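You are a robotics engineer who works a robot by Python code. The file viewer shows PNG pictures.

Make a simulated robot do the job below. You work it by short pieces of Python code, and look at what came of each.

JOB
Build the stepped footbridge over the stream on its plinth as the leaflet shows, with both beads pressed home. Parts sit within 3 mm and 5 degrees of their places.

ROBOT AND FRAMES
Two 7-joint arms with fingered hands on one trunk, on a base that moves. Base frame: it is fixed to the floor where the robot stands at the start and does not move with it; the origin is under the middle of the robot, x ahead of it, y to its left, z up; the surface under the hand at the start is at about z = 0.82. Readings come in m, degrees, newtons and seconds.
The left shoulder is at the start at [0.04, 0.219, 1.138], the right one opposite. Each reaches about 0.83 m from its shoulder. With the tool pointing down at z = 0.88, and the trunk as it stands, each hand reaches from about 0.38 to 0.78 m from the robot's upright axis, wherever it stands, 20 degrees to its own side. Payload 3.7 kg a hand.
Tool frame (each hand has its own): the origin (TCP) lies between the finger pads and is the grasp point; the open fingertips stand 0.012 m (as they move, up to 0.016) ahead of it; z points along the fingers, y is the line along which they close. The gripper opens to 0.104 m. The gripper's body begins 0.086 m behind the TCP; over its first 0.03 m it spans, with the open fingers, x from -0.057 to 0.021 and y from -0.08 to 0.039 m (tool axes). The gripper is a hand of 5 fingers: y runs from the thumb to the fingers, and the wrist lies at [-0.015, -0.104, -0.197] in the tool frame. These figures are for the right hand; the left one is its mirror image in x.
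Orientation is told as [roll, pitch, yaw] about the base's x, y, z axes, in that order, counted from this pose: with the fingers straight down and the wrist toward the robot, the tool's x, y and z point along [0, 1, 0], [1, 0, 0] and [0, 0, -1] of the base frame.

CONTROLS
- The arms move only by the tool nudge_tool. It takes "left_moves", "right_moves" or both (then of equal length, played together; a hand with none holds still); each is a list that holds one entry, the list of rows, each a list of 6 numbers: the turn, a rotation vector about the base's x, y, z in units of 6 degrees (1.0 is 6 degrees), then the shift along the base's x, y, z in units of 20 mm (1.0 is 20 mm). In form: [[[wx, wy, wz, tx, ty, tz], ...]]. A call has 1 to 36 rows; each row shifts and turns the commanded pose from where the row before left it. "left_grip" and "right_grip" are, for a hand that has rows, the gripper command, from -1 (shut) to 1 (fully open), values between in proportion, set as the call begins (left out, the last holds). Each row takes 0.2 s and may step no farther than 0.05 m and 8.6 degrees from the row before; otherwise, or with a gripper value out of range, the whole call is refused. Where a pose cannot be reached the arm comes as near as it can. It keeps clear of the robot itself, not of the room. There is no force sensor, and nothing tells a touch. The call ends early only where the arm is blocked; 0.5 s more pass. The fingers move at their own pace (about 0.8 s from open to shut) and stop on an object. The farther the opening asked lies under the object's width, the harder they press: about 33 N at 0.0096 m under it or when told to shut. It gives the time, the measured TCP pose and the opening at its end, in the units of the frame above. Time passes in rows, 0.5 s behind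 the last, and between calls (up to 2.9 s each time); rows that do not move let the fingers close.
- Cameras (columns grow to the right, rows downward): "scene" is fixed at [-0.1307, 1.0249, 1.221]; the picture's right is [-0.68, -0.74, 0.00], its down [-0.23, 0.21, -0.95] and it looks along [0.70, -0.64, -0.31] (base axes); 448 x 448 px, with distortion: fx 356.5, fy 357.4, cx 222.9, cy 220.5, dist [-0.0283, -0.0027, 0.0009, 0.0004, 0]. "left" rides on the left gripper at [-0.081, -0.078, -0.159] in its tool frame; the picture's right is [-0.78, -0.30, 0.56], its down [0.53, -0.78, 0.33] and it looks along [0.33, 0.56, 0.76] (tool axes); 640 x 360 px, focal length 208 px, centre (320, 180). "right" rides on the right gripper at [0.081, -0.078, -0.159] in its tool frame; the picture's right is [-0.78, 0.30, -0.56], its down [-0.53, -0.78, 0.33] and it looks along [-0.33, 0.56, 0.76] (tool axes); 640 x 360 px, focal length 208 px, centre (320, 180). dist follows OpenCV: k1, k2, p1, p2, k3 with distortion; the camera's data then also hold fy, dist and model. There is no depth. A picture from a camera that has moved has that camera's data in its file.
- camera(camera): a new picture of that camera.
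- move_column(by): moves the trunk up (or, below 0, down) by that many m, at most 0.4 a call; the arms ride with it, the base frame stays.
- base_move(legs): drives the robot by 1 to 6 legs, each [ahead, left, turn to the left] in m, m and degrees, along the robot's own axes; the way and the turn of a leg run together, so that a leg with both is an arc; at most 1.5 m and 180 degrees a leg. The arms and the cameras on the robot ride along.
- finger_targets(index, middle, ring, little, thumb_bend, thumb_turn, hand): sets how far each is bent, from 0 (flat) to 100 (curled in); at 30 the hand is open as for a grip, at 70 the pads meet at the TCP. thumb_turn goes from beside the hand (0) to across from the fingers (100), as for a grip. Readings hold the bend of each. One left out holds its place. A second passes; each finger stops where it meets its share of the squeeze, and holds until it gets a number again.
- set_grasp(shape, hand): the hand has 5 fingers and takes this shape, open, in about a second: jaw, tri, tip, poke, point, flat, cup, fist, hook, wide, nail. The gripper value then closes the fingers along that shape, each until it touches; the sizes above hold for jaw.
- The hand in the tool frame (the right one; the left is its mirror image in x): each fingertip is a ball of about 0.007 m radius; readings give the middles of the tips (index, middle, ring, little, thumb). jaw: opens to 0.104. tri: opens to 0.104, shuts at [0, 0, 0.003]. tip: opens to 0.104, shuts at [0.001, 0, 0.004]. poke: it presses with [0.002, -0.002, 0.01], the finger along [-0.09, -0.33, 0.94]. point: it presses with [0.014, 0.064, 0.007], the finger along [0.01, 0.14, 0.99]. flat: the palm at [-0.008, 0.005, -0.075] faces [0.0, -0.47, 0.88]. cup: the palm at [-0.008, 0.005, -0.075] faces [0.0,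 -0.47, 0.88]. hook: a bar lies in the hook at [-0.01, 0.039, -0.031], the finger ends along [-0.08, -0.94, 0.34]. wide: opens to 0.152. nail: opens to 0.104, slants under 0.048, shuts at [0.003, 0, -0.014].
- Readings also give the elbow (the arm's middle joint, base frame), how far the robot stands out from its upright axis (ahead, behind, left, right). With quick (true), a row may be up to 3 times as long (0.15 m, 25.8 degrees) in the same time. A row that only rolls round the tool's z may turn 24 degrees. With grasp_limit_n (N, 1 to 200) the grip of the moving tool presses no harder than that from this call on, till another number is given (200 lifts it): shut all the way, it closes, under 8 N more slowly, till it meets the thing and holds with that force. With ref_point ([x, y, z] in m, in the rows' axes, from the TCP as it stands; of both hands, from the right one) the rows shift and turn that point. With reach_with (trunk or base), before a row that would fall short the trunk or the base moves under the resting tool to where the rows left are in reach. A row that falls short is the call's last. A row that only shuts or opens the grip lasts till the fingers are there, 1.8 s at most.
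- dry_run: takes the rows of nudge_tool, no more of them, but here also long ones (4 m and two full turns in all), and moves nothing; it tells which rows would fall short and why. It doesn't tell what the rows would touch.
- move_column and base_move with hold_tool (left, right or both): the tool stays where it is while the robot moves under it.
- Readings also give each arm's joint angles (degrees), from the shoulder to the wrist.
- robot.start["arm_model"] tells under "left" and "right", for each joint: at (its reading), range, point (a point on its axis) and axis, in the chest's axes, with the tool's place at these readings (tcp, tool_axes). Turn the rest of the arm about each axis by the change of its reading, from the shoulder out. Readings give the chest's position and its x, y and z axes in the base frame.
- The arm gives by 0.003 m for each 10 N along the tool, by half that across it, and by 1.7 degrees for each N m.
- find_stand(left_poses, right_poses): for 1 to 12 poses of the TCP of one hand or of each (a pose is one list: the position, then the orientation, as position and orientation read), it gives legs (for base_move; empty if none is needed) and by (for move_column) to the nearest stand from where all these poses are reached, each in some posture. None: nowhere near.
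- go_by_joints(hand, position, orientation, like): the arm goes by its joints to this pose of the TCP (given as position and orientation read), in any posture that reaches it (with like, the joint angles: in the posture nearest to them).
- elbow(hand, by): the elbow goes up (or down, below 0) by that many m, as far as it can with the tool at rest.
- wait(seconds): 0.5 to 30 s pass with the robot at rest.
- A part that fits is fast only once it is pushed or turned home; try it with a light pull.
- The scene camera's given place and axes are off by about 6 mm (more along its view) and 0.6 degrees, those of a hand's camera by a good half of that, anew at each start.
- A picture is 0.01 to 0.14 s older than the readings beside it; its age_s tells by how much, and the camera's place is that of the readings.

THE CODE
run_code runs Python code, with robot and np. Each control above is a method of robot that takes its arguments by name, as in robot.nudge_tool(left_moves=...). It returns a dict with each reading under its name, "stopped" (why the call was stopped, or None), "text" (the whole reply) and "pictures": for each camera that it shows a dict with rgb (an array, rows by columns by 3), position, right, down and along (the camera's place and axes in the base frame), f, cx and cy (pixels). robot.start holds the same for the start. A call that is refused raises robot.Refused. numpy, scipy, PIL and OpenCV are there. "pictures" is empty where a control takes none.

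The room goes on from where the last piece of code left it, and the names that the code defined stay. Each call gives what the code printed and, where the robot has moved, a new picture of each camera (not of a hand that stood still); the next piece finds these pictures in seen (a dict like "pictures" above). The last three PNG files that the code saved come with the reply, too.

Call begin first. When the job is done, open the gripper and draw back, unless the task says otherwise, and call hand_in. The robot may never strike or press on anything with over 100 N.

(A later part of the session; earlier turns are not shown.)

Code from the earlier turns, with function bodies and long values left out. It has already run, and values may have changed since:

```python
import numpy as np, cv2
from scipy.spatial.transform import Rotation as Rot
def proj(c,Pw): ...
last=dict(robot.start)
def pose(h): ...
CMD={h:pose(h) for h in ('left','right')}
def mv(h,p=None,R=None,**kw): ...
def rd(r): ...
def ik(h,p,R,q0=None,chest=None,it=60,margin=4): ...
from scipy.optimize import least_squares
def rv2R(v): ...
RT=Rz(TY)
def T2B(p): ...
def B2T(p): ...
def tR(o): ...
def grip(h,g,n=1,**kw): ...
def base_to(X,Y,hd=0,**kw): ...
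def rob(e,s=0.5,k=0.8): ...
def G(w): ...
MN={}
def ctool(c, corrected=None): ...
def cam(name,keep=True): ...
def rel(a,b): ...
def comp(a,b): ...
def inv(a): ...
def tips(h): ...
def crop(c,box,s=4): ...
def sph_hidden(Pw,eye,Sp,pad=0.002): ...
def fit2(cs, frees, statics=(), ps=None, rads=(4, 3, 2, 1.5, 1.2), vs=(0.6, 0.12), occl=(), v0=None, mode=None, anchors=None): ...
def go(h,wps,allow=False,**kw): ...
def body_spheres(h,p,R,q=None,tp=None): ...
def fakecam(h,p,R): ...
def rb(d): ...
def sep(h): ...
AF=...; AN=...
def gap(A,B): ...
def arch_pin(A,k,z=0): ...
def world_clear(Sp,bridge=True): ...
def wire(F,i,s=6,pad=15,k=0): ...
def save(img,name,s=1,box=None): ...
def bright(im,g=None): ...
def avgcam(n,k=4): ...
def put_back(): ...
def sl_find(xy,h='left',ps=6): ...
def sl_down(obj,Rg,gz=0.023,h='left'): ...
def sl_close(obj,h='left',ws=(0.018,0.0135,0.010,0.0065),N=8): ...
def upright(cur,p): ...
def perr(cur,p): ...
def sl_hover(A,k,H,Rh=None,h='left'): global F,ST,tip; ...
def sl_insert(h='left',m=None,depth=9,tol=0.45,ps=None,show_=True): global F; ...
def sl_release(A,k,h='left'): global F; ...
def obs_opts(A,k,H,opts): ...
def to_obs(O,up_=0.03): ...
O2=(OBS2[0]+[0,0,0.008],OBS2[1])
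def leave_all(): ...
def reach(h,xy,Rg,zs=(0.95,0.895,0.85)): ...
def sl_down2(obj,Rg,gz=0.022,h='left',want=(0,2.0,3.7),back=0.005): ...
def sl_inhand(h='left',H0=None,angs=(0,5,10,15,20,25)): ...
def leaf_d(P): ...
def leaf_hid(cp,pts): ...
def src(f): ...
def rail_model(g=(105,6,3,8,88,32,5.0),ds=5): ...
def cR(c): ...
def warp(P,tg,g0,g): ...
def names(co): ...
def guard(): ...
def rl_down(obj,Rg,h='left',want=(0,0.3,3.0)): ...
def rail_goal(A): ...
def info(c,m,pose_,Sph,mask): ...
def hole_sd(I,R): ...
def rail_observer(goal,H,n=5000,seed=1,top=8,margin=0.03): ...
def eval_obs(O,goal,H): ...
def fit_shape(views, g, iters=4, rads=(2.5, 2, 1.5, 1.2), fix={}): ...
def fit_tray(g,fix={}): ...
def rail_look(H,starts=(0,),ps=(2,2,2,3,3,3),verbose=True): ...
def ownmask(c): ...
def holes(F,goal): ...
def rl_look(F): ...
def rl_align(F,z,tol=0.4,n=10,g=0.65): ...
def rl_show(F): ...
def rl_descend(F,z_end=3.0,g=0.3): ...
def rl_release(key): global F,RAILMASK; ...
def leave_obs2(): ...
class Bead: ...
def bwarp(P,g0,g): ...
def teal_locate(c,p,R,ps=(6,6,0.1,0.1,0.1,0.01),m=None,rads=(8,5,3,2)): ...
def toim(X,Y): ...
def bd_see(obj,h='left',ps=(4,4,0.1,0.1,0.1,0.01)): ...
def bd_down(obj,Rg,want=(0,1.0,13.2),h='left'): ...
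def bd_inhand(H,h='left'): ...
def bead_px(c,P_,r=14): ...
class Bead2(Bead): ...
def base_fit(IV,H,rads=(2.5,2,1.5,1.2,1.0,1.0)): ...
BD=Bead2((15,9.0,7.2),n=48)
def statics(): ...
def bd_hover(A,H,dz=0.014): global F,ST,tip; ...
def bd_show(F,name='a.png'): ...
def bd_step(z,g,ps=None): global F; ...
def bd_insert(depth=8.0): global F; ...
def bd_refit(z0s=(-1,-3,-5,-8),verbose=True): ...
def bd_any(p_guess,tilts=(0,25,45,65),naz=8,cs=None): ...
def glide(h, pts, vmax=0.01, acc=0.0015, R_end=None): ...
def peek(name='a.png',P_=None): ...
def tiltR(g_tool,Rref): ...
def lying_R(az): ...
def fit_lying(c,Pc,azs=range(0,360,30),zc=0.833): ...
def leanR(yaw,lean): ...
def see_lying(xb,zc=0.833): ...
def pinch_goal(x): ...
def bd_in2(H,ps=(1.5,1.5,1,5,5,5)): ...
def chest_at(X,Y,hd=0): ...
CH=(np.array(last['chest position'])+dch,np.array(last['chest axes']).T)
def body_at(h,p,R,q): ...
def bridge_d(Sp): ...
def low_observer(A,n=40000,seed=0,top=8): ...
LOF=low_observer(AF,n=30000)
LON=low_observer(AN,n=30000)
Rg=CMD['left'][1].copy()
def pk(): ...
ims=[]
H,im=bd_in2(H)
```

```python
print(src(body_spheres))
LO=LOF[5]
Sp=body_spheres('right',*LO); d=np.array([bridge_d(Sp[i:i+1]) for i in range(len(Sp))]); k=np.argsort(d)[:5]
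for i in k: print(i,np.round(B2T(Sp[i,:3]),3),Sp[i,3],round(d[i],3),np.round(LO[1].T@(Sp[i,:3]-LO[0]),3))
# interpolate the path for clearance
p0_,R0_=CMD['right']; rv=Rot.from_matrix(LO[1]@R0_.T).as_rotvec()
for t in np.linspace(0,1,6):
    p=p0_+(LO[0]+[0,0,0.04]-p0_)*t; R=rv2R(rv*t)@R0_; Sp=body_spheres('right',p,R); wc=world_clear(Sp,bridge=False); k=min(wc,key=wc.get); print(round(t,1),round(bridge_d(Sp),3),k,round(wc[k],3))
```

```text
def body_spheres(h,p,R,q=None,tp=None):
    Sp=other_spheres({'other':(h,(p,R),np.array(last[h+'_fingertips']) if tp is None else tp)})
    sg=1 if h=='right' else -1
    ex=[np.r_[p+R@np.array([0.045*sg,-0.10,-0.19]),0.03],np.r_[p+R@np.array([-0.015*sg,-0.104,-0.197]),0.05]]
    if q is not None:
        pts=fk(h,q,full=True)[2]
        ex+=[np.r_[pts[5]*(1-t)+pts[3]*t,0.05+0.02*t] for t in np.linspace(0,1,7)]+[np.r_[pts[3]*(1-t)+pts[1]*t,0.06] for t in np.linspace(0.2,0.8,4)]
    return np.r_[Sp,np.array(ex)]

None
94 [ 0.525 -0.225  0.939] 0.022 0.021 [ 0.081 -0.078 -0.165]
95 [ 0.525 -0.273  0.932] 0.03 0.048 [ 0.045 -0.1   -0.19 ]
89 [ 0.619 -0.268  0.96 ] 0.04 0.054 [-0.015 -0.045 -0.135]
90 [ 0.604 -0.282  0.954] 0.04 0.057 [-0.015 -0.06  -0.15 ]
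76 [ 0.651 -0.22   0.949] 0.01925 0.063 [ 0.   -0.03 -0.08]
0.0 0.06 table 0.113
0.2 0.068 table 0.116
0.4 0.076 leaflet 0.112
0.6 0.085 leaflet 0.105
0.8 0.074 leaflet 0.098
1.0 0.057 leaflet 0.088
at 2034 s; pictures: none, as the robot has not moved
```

```python
go('right',[(LO[0]+[0,0,0.04],LO[1])],step=0.015,ang=5)
mv('left',T2B([0.57,-0.02,1.05]),tR([0,0,0]),step=0.015)
c=cam('left'); print(proj(c,cam('right')['position']))
save(bright(crop(c,(400,0,640,240),4),1.5),'a.png'); print(sep('left'))
```

```text
right t=2036.2 [ 0.7329 -0.0143  0.9784] [ -6.9 -63.6  59.7] err mm [-0.2  1.9 -2. ] deg [-0.1  0.   0. ] w 0.026
left t=2038.2 [0.5611 0.0966 1.0484] [ 0.   0.  11.6] err mm [-1.3  1.6 -1.6] deg [ 0.  0. -0.] w 0.01
[602.3855 161.2196]
21.45
at 2038 s; pictures: scene, right, left, a.png
```

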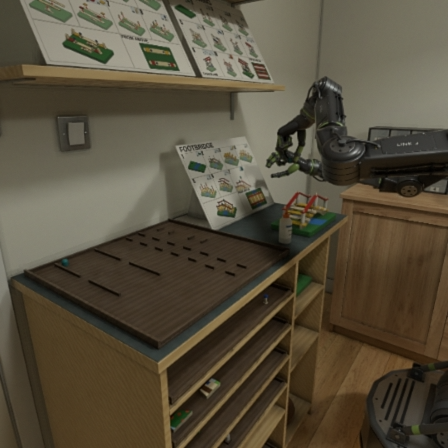

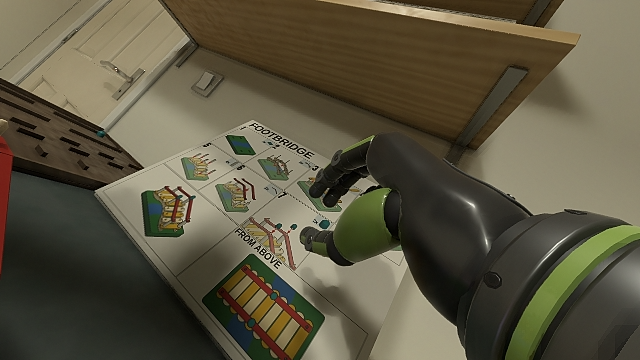

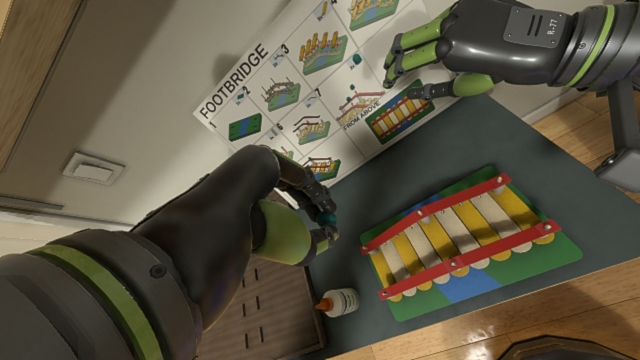

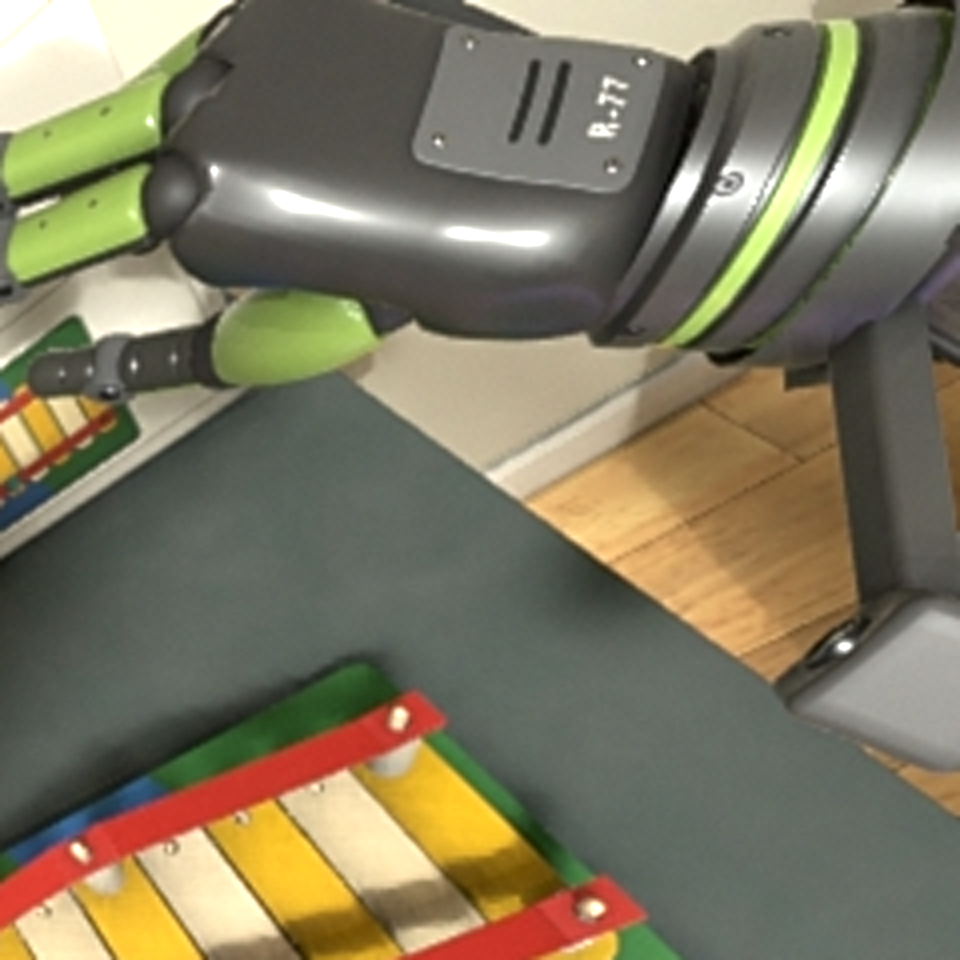

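```python
mv('right',LO[0]+[0,0,0.003],LO[1],step=0.008)
ST=statics(); tip=arch_pin(AF,0,50)
cur=comp((np.zeros(3),tR([0,0,0])),H); g=upright(cur,tip+[0,0,0.025]); hp=comp(g,inv(H))
go('left',[(np.r_[hp[0][:2],1.03],hp[1]),hp],step=0.012,ang=5)
c=avgcam('right'); u,v=proj(c,tip+[0,0,0.012]); print(u,v); save(bright(crop(c,(max(0,int(u)-70),max(0,int(v)-60),int(u)+90,int(v)+60),7),1.4),'a.png'); print(sep('left'))
```

```text
right t=2040.2 [ 0.7328 -0.0147  0.9419] [ -6.9 -63.6  59.8] err mm [-0.3  1.5 -1.5] deg [-0.1  0.   0.1] w 0.026
left t=2042.9 [0.5717 0.0309 0.9726] [-2.7 -0.5 11.7] err mm [-1.4  1.8 -0.5] deg [ 0.3 -0.1  0.1] w 0.01
107.82939265102303 53.95514978371571
22.15
at 2043 s; pictures: scene, right, left, a.png
```

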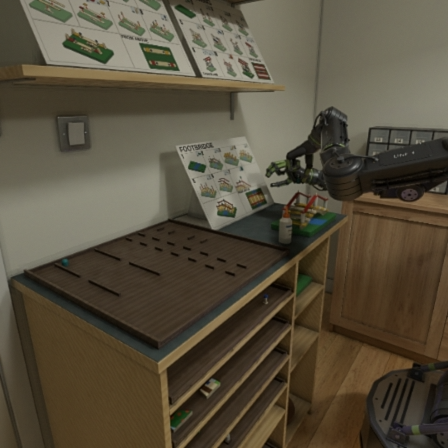

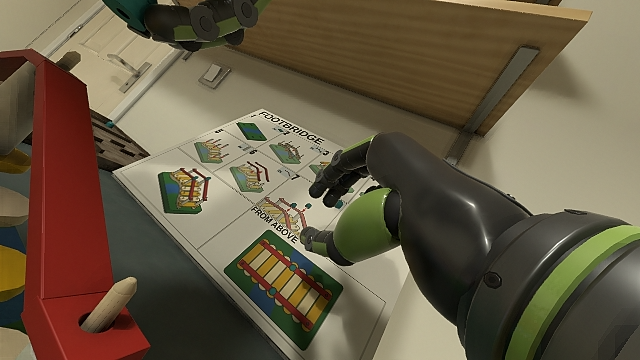

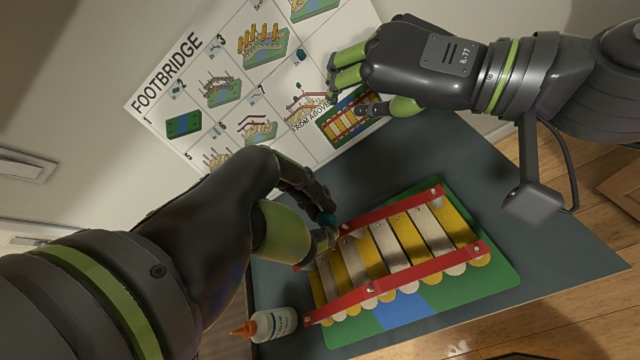

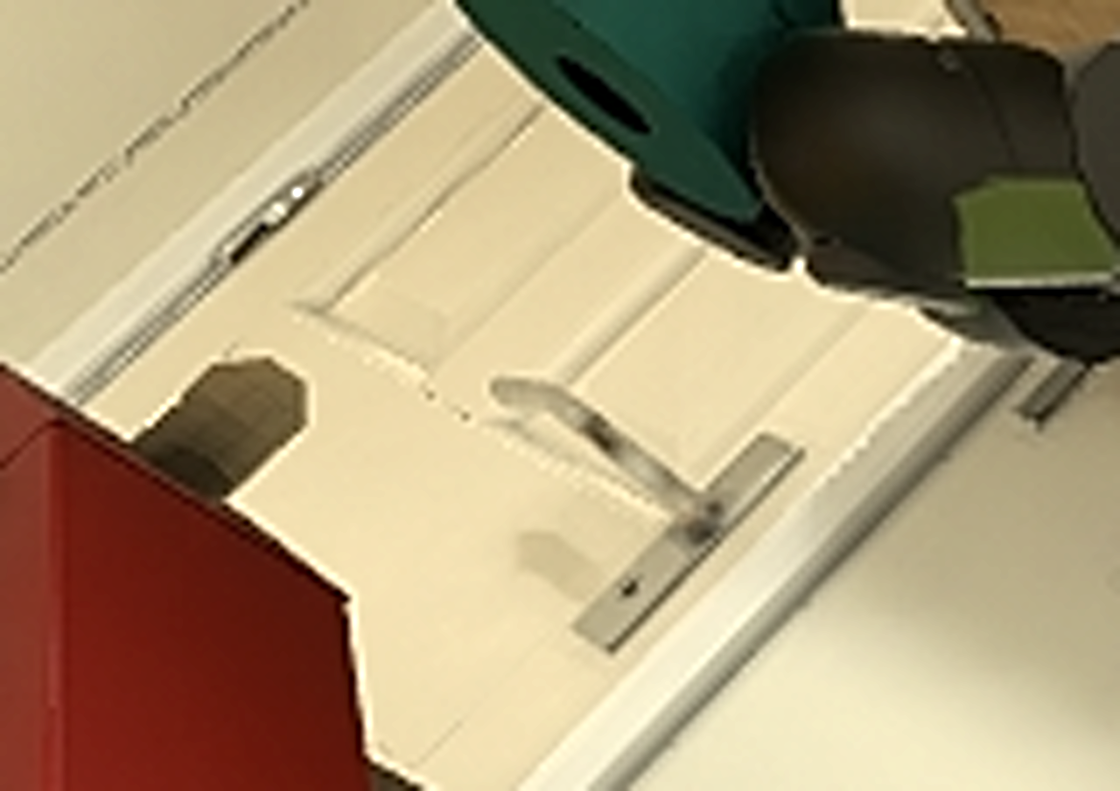

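```python
def rectv(c,ctr,hw=16,z0=-12,z1=26,s=24):
    d=ctr-c['position']; d[2]=0; d/=np.linalg.norm(d); r=np.cross(d,[0,0,1.])
    xs=np.arange(-hw,hw,1/s); zs=np.arange(z1,z0,-1/s); XX,ZZ=np.meshgrid(xs,zs)
    P=ctr+XX[...,None]*1e-3*r+ZZ[...,None]*1e-3*np.array([0,0,1.]); uv=proj(c,P.reshape(-1,3)).reshape(XX.shape+(2,)).astype(np.float32)
    return cv2.remap(c['rgb'],uv[...,0],uv[...,1],cv2.INTER_CUBIC),xs,zs,r,d
def ticks(im,xs,zs,cx=0):
    im=im.copy(); s=1/(xs[1]-xs[0])
    for x in range(int(xs[0]),int(xs[-1])+1):
        u=int(round((x-xs[0])*s)); cv2.line(im,(u,0),(u,14 if x%5 else 28),(255,0,255),1); cv2.line(im,(u,im.shape[0]),(u,im.shape[0]-(14 if x%5 else 28)),(255,0,255),1)
    for z in range(int(zs[-1]),int(zs[0])+1):
        v=int(round((zs[0]-z)*s)); cv2.line(im,(0,v),(14 if z%5 else 28,v),(255,0,255),1)
    u=int(round((cx-xs[0])*s)); v=int(round(zs[0]*s))
    im[::6,u]=(255,255,0); im[v,::6]=(255,255,0); return im
cs=[avgcam('left'),avgcam('right')]
bcur=comp(ctool(cs[0]),H)
F0=fit2(cs,[],ST,ps=np.zeros((0,6)),vs=(4,0.6),rads=(10,7,5,4,3,2),occl=[(BD,*bcur)])
print(F0['v'],F0['n'])
im,xs,zs,r_,d_=rectv(F0['cams'][1],tip,z1=34); save(ticks(bright(im,1.3),xs,zs),'a.png')
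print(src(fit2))
```

```text
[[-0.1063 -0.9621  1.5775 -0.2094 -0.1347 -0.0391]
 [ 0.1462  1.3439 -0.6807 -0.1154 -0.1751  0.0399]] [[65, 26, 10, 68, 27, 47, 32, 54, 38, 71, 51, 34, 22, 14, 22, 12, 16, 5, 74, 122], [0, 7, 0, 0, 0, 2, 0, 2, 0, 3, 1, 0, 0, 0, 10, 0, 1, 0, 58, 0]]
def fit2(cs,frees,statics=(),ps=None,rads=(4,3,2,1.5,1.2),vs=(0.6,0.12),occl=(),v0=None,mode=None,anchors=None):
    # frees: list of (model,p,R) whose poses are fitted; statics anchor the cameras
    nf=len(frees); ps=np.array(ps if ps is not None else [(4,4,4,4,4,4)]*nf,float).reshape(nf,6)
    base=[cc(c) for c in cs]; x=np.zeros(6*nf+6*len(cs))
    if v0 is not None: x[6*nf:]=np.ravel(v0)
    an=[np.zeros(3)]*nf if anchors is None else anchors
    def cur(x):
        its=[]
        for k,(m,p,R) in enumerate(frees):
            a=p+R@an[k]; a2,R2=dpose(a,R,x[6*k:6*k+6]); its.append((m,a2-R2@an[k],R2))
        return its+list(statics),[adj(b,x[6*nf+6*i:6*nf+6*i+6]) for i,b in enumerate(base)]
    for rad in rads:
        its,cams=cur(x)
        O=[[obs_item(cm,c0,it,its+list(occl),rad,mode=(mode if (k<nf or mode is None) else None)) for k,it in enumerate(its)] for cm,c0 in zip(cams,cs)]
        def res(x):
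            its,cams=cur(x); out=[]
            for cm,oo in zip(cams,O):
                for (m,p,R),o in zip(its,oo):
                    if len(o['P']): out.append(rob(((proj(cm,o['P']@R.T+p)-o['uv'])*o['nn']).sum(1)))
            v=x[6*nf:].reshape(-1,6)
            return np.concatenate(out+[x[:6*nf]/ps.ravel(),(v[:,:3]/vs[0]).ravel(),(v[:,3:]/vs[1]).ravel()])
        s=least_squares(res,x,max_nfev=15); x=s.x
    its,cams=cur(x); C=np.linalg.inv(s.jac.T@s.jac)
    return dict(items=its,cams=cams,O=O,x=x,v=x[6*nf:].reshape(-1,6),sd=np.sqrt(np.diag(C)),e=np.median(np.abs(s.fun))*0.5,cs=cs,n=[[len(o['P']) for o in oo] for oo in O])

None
at 2043 s; pictures: a.png
```

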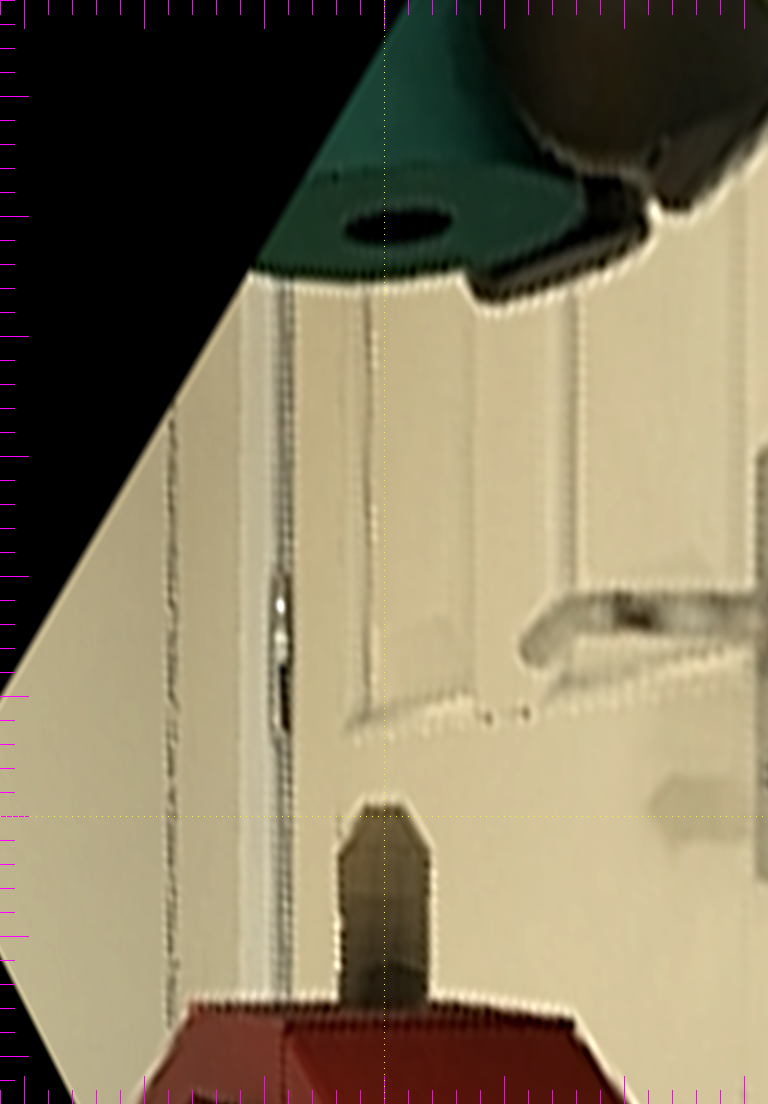

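```python
def side_observer(A,azr=(60,100),elr=(0,8),n=30000,seed=0,top=8,dr=(0.10,0.18),zs_=(0.0,0.022)):
    rng=np.random.default_rng(seed); tp=arch_pin(A,0,50); mk=cv2.dilate(ownmask(cam('right',False)),np.ones((9,9),np.uint8))
    hps=[(tp+[0,0,dz],tR([0,0,0])) for dz in (0.003,0.04)]; hs=np.concatenate([body_at('left',p,R,ik('left',p,R,q0=last['left_joint angles'],chest=CH)[0]) for p,R in hps]); t,Rm=MN['right']; cand=[]
    for i in range(n):
        az=np.radians(rng.uniform(*azr)); el=np.radians(rng.uniform(*elr)); d=rng.uniform(*dr)
        cp=tp+RT@np.array([-np.sin(az)*np.cos(el),-np.cos(az)*np.cos(el),np.sin(el)])*d
        o=[rng.uniform(-40,60),rng.uniform(-85,-20),rng.uniform(-30,70)]; R=tR(o); p=cp-R@t; Rc=R@Rm; ok=True
        for z_ in zs_:
            v=Rc.T@(tp+[0,0,z_]-cp)
            if v[2]<0.03: ok=False;break
            uv=np.array([320,180])+208*v[:2]/v[2]
            if not(40<uv[0]<600 and 35<uv[1]<325) or mk[int(uv[1]),int(uv[0])]: ok=False;break
        if not ok: continue
        Sp=body_spheres('right',p,R); wc=world_clear(Sp,bridge=False)
        if min(wc.values())<0.025 or bridge_d(Sp)<0.025 or gap(Sp,hs)<0.03: continue
        cand.append((v[2]+0.002*np.degrees(el)-0.0008*np.degrees(az),p,o,d,np.degrees(az),np.degrees(el),uv))
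    cand.sort(key=lambda a:a[0]); print(len(cand)); out=[]
    for sc,p,o,d,az,el,uv in cand[:120]:
        q,e=ik('right',p,tR(o),q0=last['right_joint angles'],chest=CH,margin=8)
        if e>1e-3: continue
        Sp=body_at('right',p,tR(o),q); wc=world_clear(Sp,bridge=False)
        if min(wc.values())<0.025 or gap(Sp,hs)<0.03: continue
        out.append((p,tR(o))); print(round(sc,3),np.round(B2T(p),3),np.round(o),'d %.3f az %.0f el %.0f'%(d,az,el),np.round(uv),np.round(q),'clr',round(min(wc.values()),3),round(bridge_d(Sp),3),round(gap(Sp,hs),3))
        if len(out)>=top: break
    return out
print(last['right_joint angles'],last['chest position'],CH)
SOF=side_observer(AF,azr=(50,85))
```

```text
[45.3, 11.6, -28.7, 56.3, 132.9, -27.0, -104.6] [0.0253, -0.1159, 1.1406] (array([ 0.0242, -0.1187,  1.1402]), array([[ 0.9807, -0.1953,  0.0023],
       [ 0.1953,  0.9807,  0.0001],
       [-0.0023,  0.0004,  1.    ]]))
1248
0.023 [ 0.563 -0.254  0.951] [ -7. -63. -21.] d 0.129 az 85 el 5 [96. 39.] [  20.    5.  -41.  102.  105.   69. -115.] clr 0.099 0.03 0.061
0.025 [ 0.557 -0.253  0.95 ] [ -8. -64. -19.] d 0.137 az 85 el 3 [109.  41.] [  18.    4.  -40.  103.  103.   67. -115.] clr 0.097 0.034 0.063
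0.028 [ 0.581 -0.237  0.969] [ -6. -71. -15.] d 0.127 az 85 el 3 [123.  98.] [  13.   -4.  -28.   99.   88.   46. -106.] clr 0.084 0.029 0.052
0.028 [ 0.566 -0.245  0.991] [-40. -66.  10.] d 0.129 az 84 el 6 [111.  56.] [  26.   10.  -48.  104.  107.   71. -125.] clr 0.106 0.031 0.03
0.028 [ 0.591 -0.229  0.98 ] [  8. -76. -24.] d 0.123 az 84 el 4 [118. 136.] [ 10. -13. -18.  97.  69.  32. -90.] clr 0.072 0.025 0.048
0.029 [ 0.581 -0.246  0.966] [-14. -69.  -6.] d 0.132 az 79 el 2 [114.  67.] [  16.    4.  -34.  102.  100.   51. -112.] clr 0.09 0.032 0.056
0.029 [ 0.595 -0.229  0.983] [-18. -76.   3.] d 0.126 az 80 el 1 [130. 112.] [ 12.  -9. -20.  98.  76.  30. -98.] clr 0.074 0.027 0.047
0.033 [ 0.584 -0.242  0.971] [-35. -62.  13.] d 0.130 az 80 el 2 [157.  45.] [  29.   15.  -50.  104.  117.   68. -122.] clr 0.099 0.031 0.048
at 2043 s; pictures: none, as the robot has not moved
```

```python
from scipy.ndimage import map_coordinates as _mc
def esearch(img,uv,nn,rad,w=None):
    ts=np.arange(-rad-1,rad+1.01,0.25); X=uv[:,None,:]+ts[None,:,None]*nn[:,None,:]
    V=np.stack([_mc(img[...,k],[X[...,1],X[...,0]],order=3,mode='nearest',prefilter=True) for k in range(3)],-1)
    D=(V[:,4:]-V[:,:-4]); g_=np.linalg.norm(D,axis=2) if w is None else D@np.asarray(w,float); tt=ts[2:-2]
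    k=np.argmax(g_[:,1:-1]*np.exp(-0.5*(tt[1:-1]/(1.5*rad))**2),1)+1; i=np.arange(len(uv)); a,b,c_=g_[i,k-1],g_[i,k],g_[i,k+1]
    off=np.clip(0.5*(a-c_)/np.where(np.abs(a-2*b+c_)<1e-6,-1e-6,a-2*b+c_),-1,1); return uv+(tt[k]+off*0.25)[:,None]*nn,b*((b>=a)&(b>=c_))
def curve_n(c,P,Pout):
    # P: points, Pout: (tangent, outward) directions
    tg,ou=Pout; uv=proj(c,P); t2=proj(c,P+tg*1e-4)-uv; o2=proj(c,P+ou*1e-4)-uv; n_=np.c_[t2[:,1],-t2[:,0]]; n_/=np.linalg.norm(n_,axis=1)[:,None]+1e-12; n_*=np.where((n_*o2).sum(1)<0,-1,1)[:,None]; return uv,n_
def pin_anchor(c,tp,rads=(4,2.5,1.5),show_=False):
    # shifts the camera so that the seen pin matches its model (dia 4, chamfer 2 high, flat 1.8); tp = true top
    c=dict(c); img=c['rgb'].astype(np.float32)
    for rad in rads:
        d=tp-c['position']; d[2]=0; d/=np.linalg.norm(d); r=np.cross(d,[0,0,1.]); Z=np.array([0,0,1.]); P=[];TG=[];OU=[]
        for sg in (-1,1):
            for z in np.arange(-6.2,-2.4,0.5): P.append(tp+(sg*2.0*r+z*Z)*1e-3); TG.append(Z); OU.append(sg*r)
            for z in (-1.5,-1.0,-0.5): P.append(tp+(sg*(0.9-z*0.55)*r+z*Z)*1e-3); TG.append(Z-sg*0.55*r); OU.append(sg*r)
        for x in (-0.4,-0.2,0,0.2,0.4): P.append(tp+x*1e-3*r); TG.append(r); OU.append(Z)
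        P=np.array(P); uv,nn=curve_n(c,P,(np.array(TG),np.array(OU))); uv2,st=esearch(img,uv,nn,rad); k=st>8
        def res(x):
            q=dict(c); q['position']=c['position']+(x[0]*r+x[1]*Z)*1e-3; return rob(((proj(q,P[k])-uv2[k])*nn[k]).sum(1),s=max(0.5,rad/3))
        s_=least_squares(res,np.zeros(2)); c['position']=c['position']+(s_.x[0]*r+s_.x[1]*Z)*1e-3
    c['pin_uv']=uv2[k]; c['pin_e']=np.median(np.abs(((proj(c,P[k])-uv2[k])*nn[k]).sum(1))); return c
def left_spheres(hp):
    tp=np.array(last['left_fingertips'])[[0,1,4]]; return np.array([np.r_[hp[0]+hp[1]@(t+dz),0.0078] for t in tp for dz in ([0,0,0],[0,np.sign(t[1])*0.002,-0.005],[0,np.sign(t[1])*0.004,-0.010])])
def bead_obs(c,cur,rad,hp,hole=True):
    p,R=cur; img=c['rgb'].astype(np.float32); cp=R.T@(c['position']-p); below=cp[2]<0; out=[]
    a=np.linspace(0,2*np.pi,48,endpoint=False); U=np.c_[np.cos(a),np.sin(a),0*a]; Tn=np.c_[-np.sin(a),np.cos(a),0*a]; e=cp[:2]/np.linalg.norm(cp[:2]); fr=U[:,:2]@e; el=abs(cp[2])/np.linalg.norm(cp)
    sets=[]
    k=(fr>0.15) if not below else ((np.abs(fr)>0.15) if el>0.07 else (fr<-0.15))
    sets.append((U[k]*0.0075,Tn[k],U[k] if el>0.02 else np.tile([0,0,-1.],(k.sum(),1)),None,0))
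    if below and el>0.09 and hole: sets.append((U[::2]*0.0023,Tn[::2],U[::2],[0,1,0.7],1))
    r=np.array([-e[1],e[0],0]); zz=np.arange(1,7.1,0.75)*1e-3
    for sg in (-1,1): sets.append((sg*0.0075*r+zz[:,None]*[0,0,1.]+np.r_[e,0]*0.0075**2/np.linalg.norm(cp),np.tile([0,0,1.],(len(zz),1)),np.tile(sg*r,(len(zz),1)),None,2))
    Sp=left_spheres(hp) if hp is not None else None
    for Pl,tg,ou,w,tag in sets:
        P=Pl@R.T+p; uv,nn=curve_n(c,P,(tg@R.T,ou@R.T)); k=(uv[:,0]>3)&(uv[:,0]<636)&(uv[:,1]>3)&(uv[:,1]<356)
        if Sp is not None and tag!=1: k&=~np.asarray(sph_hidden(P+(c['position']-P)*0.012,c['position'],Sp),bool)
        if not k.any(): continue
        uv2,st=esearch(img,uv[k],nn[k],min(rad,2) if tag==1 else rad,w); kk=st>4
        out.append((Pl[k][kk],uv2[kk],nn[k][kk],np.full(kk.sum(),tag)))
    return [np.concatenate([o[i] for o in out]) for i in range(4)]
def bead_fit(views,H,ps=(2,2,2,6,6),rads=(4,3,2,1.5)):
    # views: list of (anchored observer camera, hand pose); fits the bead's pose in the hand
    x=np.zeros(5); HH=lambda x:(H[0]+x[:3]*1e-3,rv2R(np.radians(np.r_[x[3:],0]))@H[1])
    for rad in rads:
        O=[bead_obs(c,comp(hp,HH(x)),rad,hp) for c,hp in views]
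        def res(x):
            out=[]
            for (c,hp),o in zip(views,O):
                p,R=comp(hp,HH(x)); out.append(rob(((proj(c,o[0]@R.T+p)-o[1])*o[2]).sum(1),s=max(0.5,rad/3)))
            return np.concatenate(out+[x/np.array(ps)])
        s_=least_squares(res,x); x=s_.x
    sd=np.sqrt(np.diag(np.linalg.inv(s_.jac.T@s_.jac))); return HH(x),O,sd
def rect_show(c,cur,o=None,z0=-11,z1=30,hw=14,s=22,g=1.4):
    im,xs,zs,r,d=rectv(c,TIP,hw=hw,z0=z0,z1=z1,s=s); im=ticks(bright(im,g),xs,zs)
    def topx(P):
        ray=P-c['position']; Q=c['position']+ray*(((TIP-c['position'])@d)/(ray@d))[:,None]; return np.c_[(((Q-TIP)@r)*1e3-xs[0])*s,(zs[0]-(Q-TIP)[:,2]*1e3)*s]
    if cur is not None:
        a=np.linspace(0,2*np.pi,60); U=np.c_[np.cos(a),np.sin(a),0*a]
        P=np.r_[U*0.0075,U[::2]*0.0023,U[::2]*0.0075+[0,0,0.009],[[0,0,0.0162]]]@cur[1].T+cur[0]
        for q in topx(P): cv2.circle(im,tuple(int(round(t)) for t in q),1,(255,0,255),-1)
    pts=[c['pin_uv']] if 'pin_uv' in c else []
    if o is not None: pts.append(o[1])
    for uv in pts:
        ray=c['along']+((uv[:,0]-c['cx'])/c['f'])[:,None]*c['right']+((uv[:,1]-c['cy'])/c['f'])[:,None]*c['down']
        for q in topx(c['position']+ray): cv2.circle(im,tuple(int(round(t)) for t in q),2,(0,255,255),-1)
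    return im
TIP=tip+[0,0,0.0005]
def snap(v0=None,anchor=True,rads=(4,3,2,1.5,1.2)):
    cs=[avgcam('left'),avgcam('right')]; bc=comp(ctool(cs[0]),H)
    Fq=fit2(cs,[],ST,ps=np.zeros((0,6)),vs=(4,0.6),rads=rads,occl=[(BD,*bc)],v0=v0)
    c=pin_anchor(Fq['cams'][1],TIP) if anchor else Fq['cams'][1]
    return dict(F=Fq,c=c,hp=ctool(cs[0],Fq['cams'][0]),v=Fq['v'],cs=cs,raw=pose('left'))
V1=snap(F0['v']); print(V1['v'],V1['c']['pin_e'],np.round(RT.T@(V1['c']['position']-V1['F']['cams'][1]['position'])*1000,2))
H1,O_,sd=bead_fit([(V1['c'],V1['hp'])],H); print(np.round(H1[0]*1000,2),np.round(H1[1][:,2],3),np.round(sd,2),perr(comp(V1['hp'],H1),TIP))
save(rect_show(V1['c'],comp(V1['hp'],H1),O_[0],z1=34),'a.png')
```

```text
[[ 0.2703 -1.0304  1.5622 -0.2177 -0.1982 -0.0096]
 [ 0.1758  1.2457 -0.6618 -0.1691 -0.1936  0.0297]] 0.3004231542350034 [ 0.02 -0.01  0.07]
[-0.57  2.65 13.62] [-0.155  0.061 -0.986] [1.83 0.56 0.42 0.91 0.72] (array([ 0.4 ,  2.2 , 22.52]), array([ 3.2, -6.3]))
at 2043 s; pictures: a.png
```

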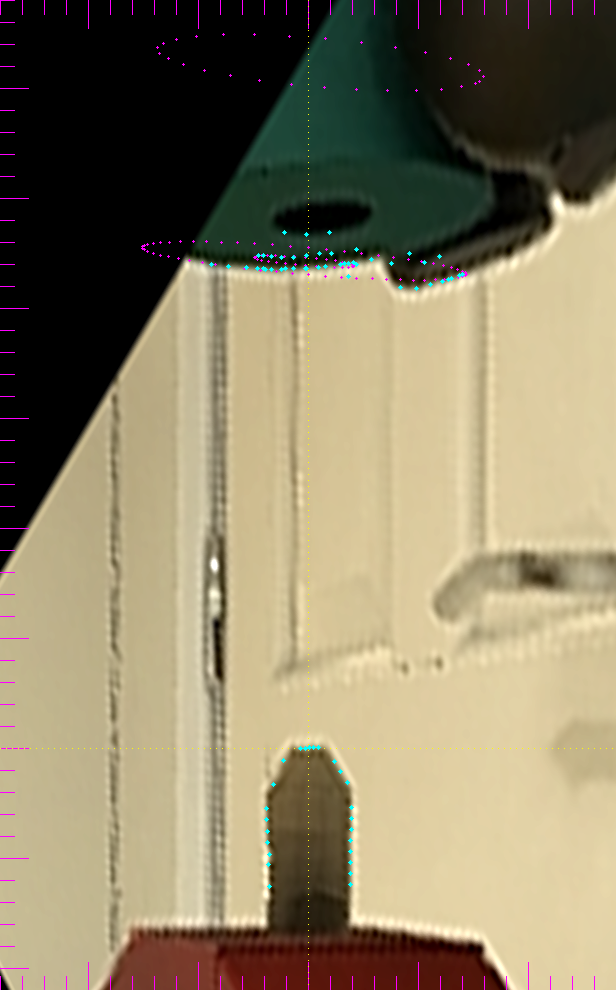

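```python
def from_view(V,lat,z,tl_lat,tl_away,depth=0):
    c=V['c']; d=TIP-c['position']; d[2]=0; d/=np.linalg.norm(d); r=np.cross(d,[0,0,1.]); p=TIP+(lat*r+[0,0,z])*1e-3; ray=p-c['position']; p=p+ray/np.linalg.norm(ray)*depth*1e-3
    ax=np.array([0,0,1.])+np.tan(np.radians(tl_lat))*r+np.tan(np.radians(tl_away))*d; ax/=np.linalg.norm(ax); rv=np.cross([0,0,1.],ax); R=rv2R(rv/max(np.linalg.norm(rv),1e-9)*np.arccos(ax[2]))@RT
    return rel(V['hp'],(p,R))
Hi=from_view(V1,0.64,24.2,-3.5,10)
H1,O_,sd=bead_fit([(V1['c'],V1['hp'])],Hi,rads=(1.5,1.5,1.2)); print(np.round(H1[0]*1000,2),np.round(H1[1][:,2],3),np.round(sd,2),perr(comp(V1['hp'],H1),TIP))
save(rect_show(V1['c'],comp(V1['hp'],H1),O_[0],z1=34),'a.png')
c=V1['F']['cams'][0]; save(bright(wire(dict(cams=[c],items=[(BD,*comp(V1['hp'],H1))],O=[[dict(uv=proj(c,np.array([TIP,comp(V1['hp'],H1)[0]])))]]),0,s=14,pad=20),1.8),'b.png')
```

```text
[-3.03  2.9  12.11] [ 0.109 -0.043 -0.993] [1.7  0.48 0.42 0.84 0.54] (array([ 0.65, -0.19, 24.15]), array([-2.8,  8.8]))
at 2043 s; pictures: a.png, b.png
```

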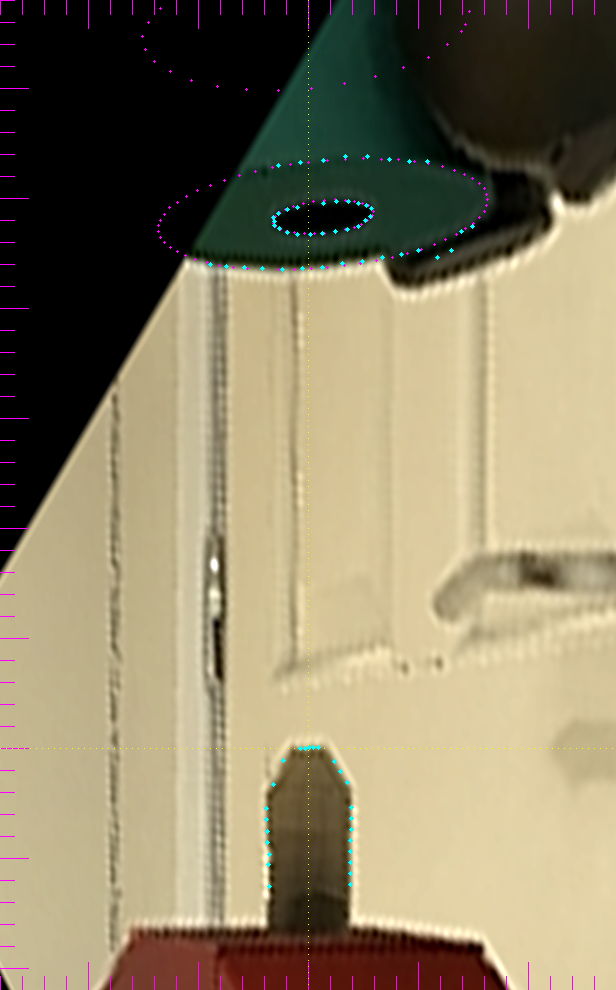

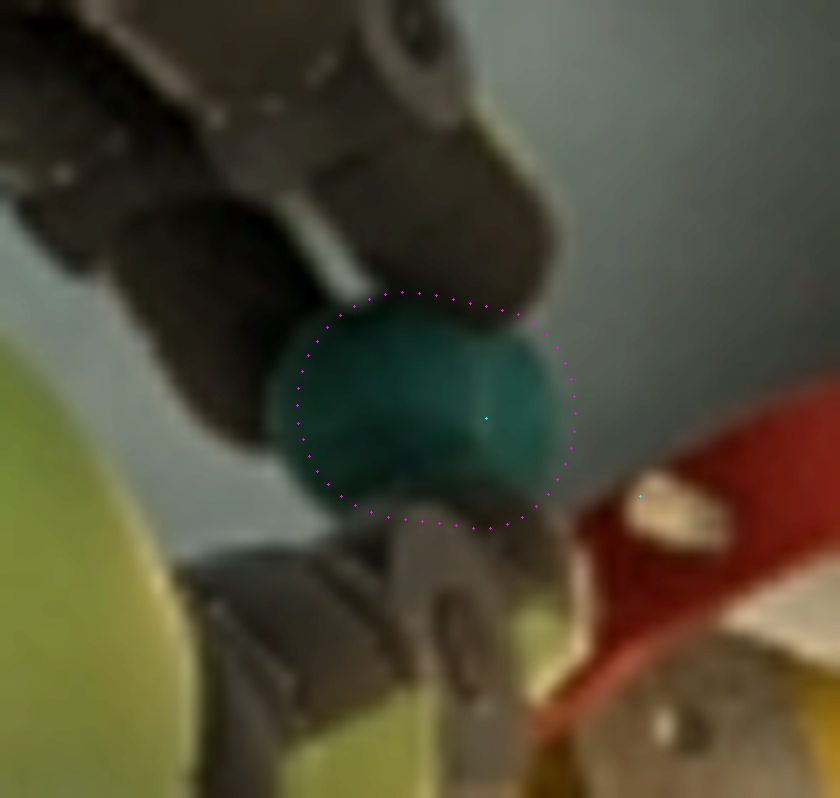

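```python
H=H1
def path_clear(wps,n=8):
    hs=body_at('left',*CMD['left'],np.array(last['left_joint angles'])); p0_,R0_=CMD['right']; q=np.array(last['right_joint angles']); out=[]
    for p1,R1 in wps:
        rv=Rot.from_matrix(R1@R0_.T).as_rotvec()
        for t in np.linspace(0,1,n+1)[1:]:
            p=p0_+(p1-p0_)*t; R=rv2R(rv*t)@R0_; q,e=ik('right',p,R,q0=q,chest=CH); Sp=body_at('right',p,R,q); wc=world_clear(Sp,bridge=False); out.append((bridge_d(Sp),min(wc.values()),gap(Sp,hs),-e))
        p0_,R0_=p1,R1
    return np.round(np.min(out,0),3)
SO=SOF[2]
wps=[(LO[0]+RT@[0,-0.03,0.02],LO[1]),(SO[0]+RT@[0,-0.03,0.02],SO[1]),SO]
print(path_clear(wps)); r=go('right',wps,step=0.015,ang=5,dry=True,allow=True)
```

```text
[ 0.027  0.07   0.084 -0.   ]
19 every row is in reach
right fingertips at the last pose, as now bent (base frame): [[0.626, -0.105, 0.985], [0.623, -0.123, 0.985], [0.557, -0.129, 0.979], [0.549, -0.139, 0.98], [0.611, -0.113, 0.946]]
at 2043 s; pictures: scene
```

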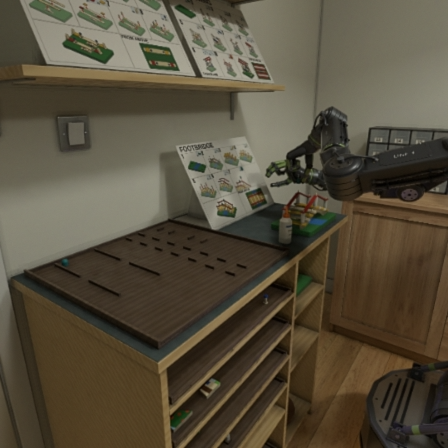

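```python
go('right',wps,step=0.015,ang=5)
V2=snap(rads=(8,6,4,3,2,1.5,1.2)); print(V2['v'],V2['c']['pin_e'],np.round(RT.T@(V2['c']['position']-V2['F']['cams'][1]['position'])*1000,2),V2['F']['n'][1]); print(perr(comp(V2['hp'],H),TIP),sep('left'))
save(rect_show(V2['c'],comp(V2['hp'],H),None,z1=34),'a.png')
```

```text
right t=2047.3 [ 0.6142 -0.1127  0.9666] [ -5.4 -71.4  -3.8] err mm [-2.4  2.6 -2.4] deg [ 0.1  0.1 -0.1] w 0.026
[[-0.4772 -0.8752  0.7545 -0.1716 -0.0387 -0.0214]
 [-2.7525  0.8403  1.0252 -0.243   0.0102 -0.2982]] 0.24418680698809736 [-0.08  0.64  0.83] [0, 8, 4, 4, 0, 23, 0, 2, 0, 30, 19, 0, 0, 0, 2, 0, 12, 0, 51, 40]
(array([ 0.05,  0.1 , 24.19]), array([-2.8,  9. ])) 22.15
at 2047 s; pictures: scene, right, a.png
```

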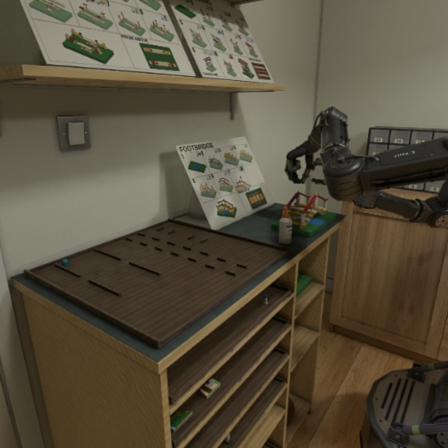

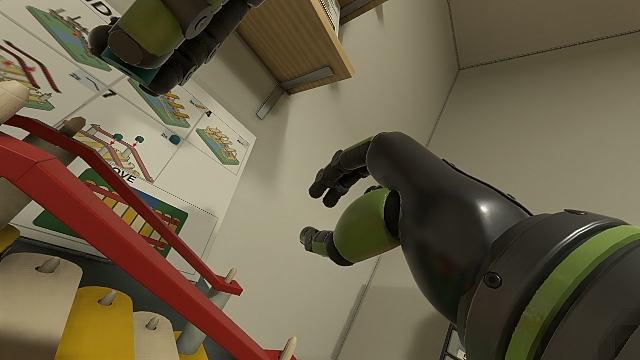

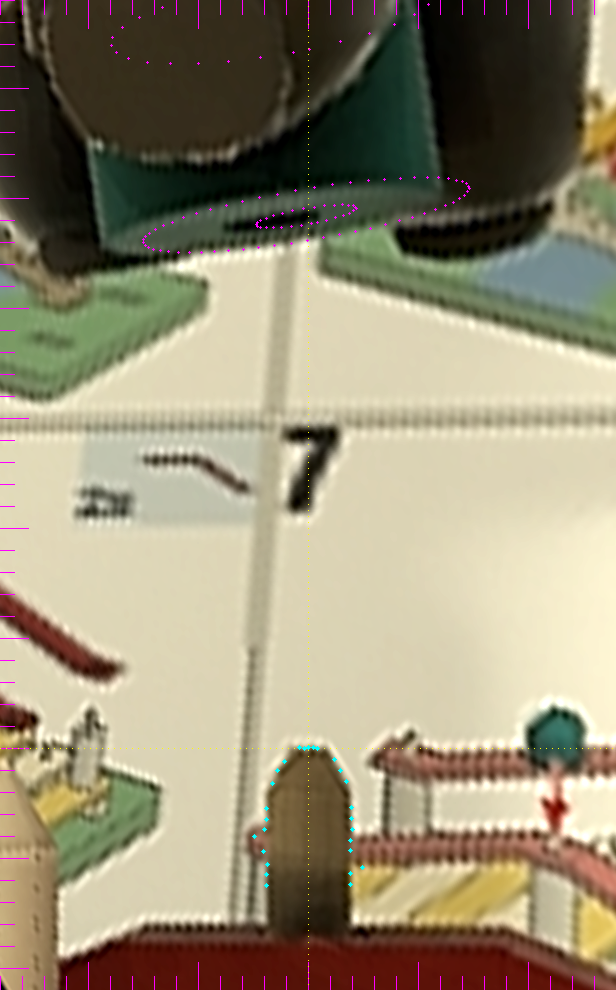

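```python
print(np.round((V2['raw'][0]-V1['raw'][0])*1000,2),np.round((V2['hp'][0]-V1['hp'][0])*1000,2))
Hi=(H[0]+H[1].T@np.zeros(3)+V2['hp'][1].T@(RT@[0.5,1.6,0.2])*1e-3,H[1])
H2,O_,sd=bead_fit([(V1['c'],V1['hp']),(V2['c'],V2['hp'])],Hi,rads=(1.5,1.5,1.2)); print(np.round(H2[0]*1000,2),np.round(H2[1][:,2],3),np.round(sd,2),perr(comp(V2['hp'],H2),TIP))
c=V2['F']['cams'][0]; b=bright(wire(dict(cams=[c],items=[(BD,*comp(V2['hp'],H2))],O=[[dict(uv=proj(c,np.array([TIP,comp(V2['hp'],H2)[0]])))]]),0,s=14,pad=20),1.8)
save(np.hstack([rect_show(V['c'],comp(V['hp'],H2),o,z0=15,z1=34) for V,o in zip((V1,V2),O_)]),'a.png'); save(b,'b.png')
```

```text
[ 0.1  0.6 -0.3] [-0.65  0.2   0.04]
[-1.89  3.27 11.96] [ 0.102 -0.056 -0.993] [0.06 0.09 0.04 0.45 0.43] (array([ 0.41,  1.25, 24.29]), array([-3.5,  8.6]))
Traceback (most recent call last):
  File "code342", line 5, in <module>
    save(np.hstack([rect_show(V['c'],comp(V['hp'],H2),o,z0=15,z1=34) for V,o in zip((V1,V2),O_)]),'a.png'); save(b,'b.png')
                    ~~~~~~~~~^^^^^^^^^^^^^^^^^^^^^^^^^^^^^^^^^^^^^^^
  File "code338", line 57, in rect_show
    im,xs,zs,r,d=rectv(c,TIP,hw=hw,z0=z0,z1=z1,s=s); im=ticks(bright(im,g),xs,zs)
                                                        ~~~~~^^^^^^^^^^^^^^^^^^^^
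  File "code336", line 13, in ticks
    im[::6,u]=(255,255,0); im[v,::6]=(255,255,0); return im
                           ~~^^^^^^^
IndexError: index 748 is out of bounds for axis 0 with size 418
at 2047 s; pictures: none, as the robot has not moved
```

```python
def ticks(im,xs,zs,cx=0):
    im=im.copy(); s=1/(xs[1]-xs[0])
    for x in range(int(xs[0]),int(xs[-1])+1):
        u=int(round((x-xs[0])*s)); cv2.line(im,(u,0),(u,14 if x%5 else 28),(255,0,255),1); cv2.line(im,(u,im.shape[0]),(u,im.shape[0]-(14 if x%5 else 28)),(255,0,255),1)
    for z in range(int(zs[-1]),int(zs[0])+1):
        v=int(round((zs[0]-z)*s)); cv2.line(im,(0,v),(14 if z%5 else 28,v),(255,0,255),1)
    u=int(round((cx-xs[0])*s)); v=int(round(zs[0]*s)); im[::6,u]=(255,255,0)
    if 0<=v<im.shape[0]: im[v,::6]=(255,255,0)
    return im
save(np.hstack([rect_show(V['c'],comp(V['hp'],H2),o,z0=15,z1=34) for V,o in zip((V1,V2),O_)]),'a.png'); save(b,'b.png')
def shift_px(a,b,box):
    x0,y0,x1,y1=box; A=cv2.cvtColor(a[y0:y1,x0:x1],cv2.COLOR_RGB2GRAY).astype(np.float32); B=cv2.cvtColor(b[y0:y1,x0:x1],cv2.COLOR_RGB2GRAY).astype(np.float32)
    W=np.eye(2,3,dtype=np.float32); cc_,W=cv2.findTransformECC(A,B,W,cv2.MOTION_TRANSLATION,(3,100,1e-6),None,3); return np.round(W[:,2],2)
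print('bridge',shift_px(V1['cs'][0]['rgb'],V2['cs'][0]['rgb'],(340,205,400,300)),'bead',shift_px(V1['cs'][0]['rgb'],V2['cs'][0]['rgb'],(314,208,338,228)))
print(proj(V1['F']['cams'][0],TIP),proj(V2['F']['cams'][0],TIP))
for i in range(3):
    V=snap(V2['v']); print(perr(comp(V['hp'],H2),TIP),np.round(V['v'][0],2))
```

```text
bridge [-0.24 -0.65] bead [ 0.04 -0.  ]
[342.2719 224.9986] [342.2717 224.3964]
(array([ 0.41,  1.24, 24.27]), array([-3.5,  8.6])) [-0.43 -0.88  0.77 -0.17 -0.05 -0.02]
(array([ 0.39,  1.23, 24.26]), array([-3.6,  8.6])) [-0.34 -0.87  0.76 -0.18 -0.07 -0.02]
(array([ 0.42,  1.23, 24.26]), array([-3.5,  8.6])) [-0.4  -0.93  0.78 -0.18 -0.05 -0.01]
at 2047 s; pictures: a.png, b.png
```

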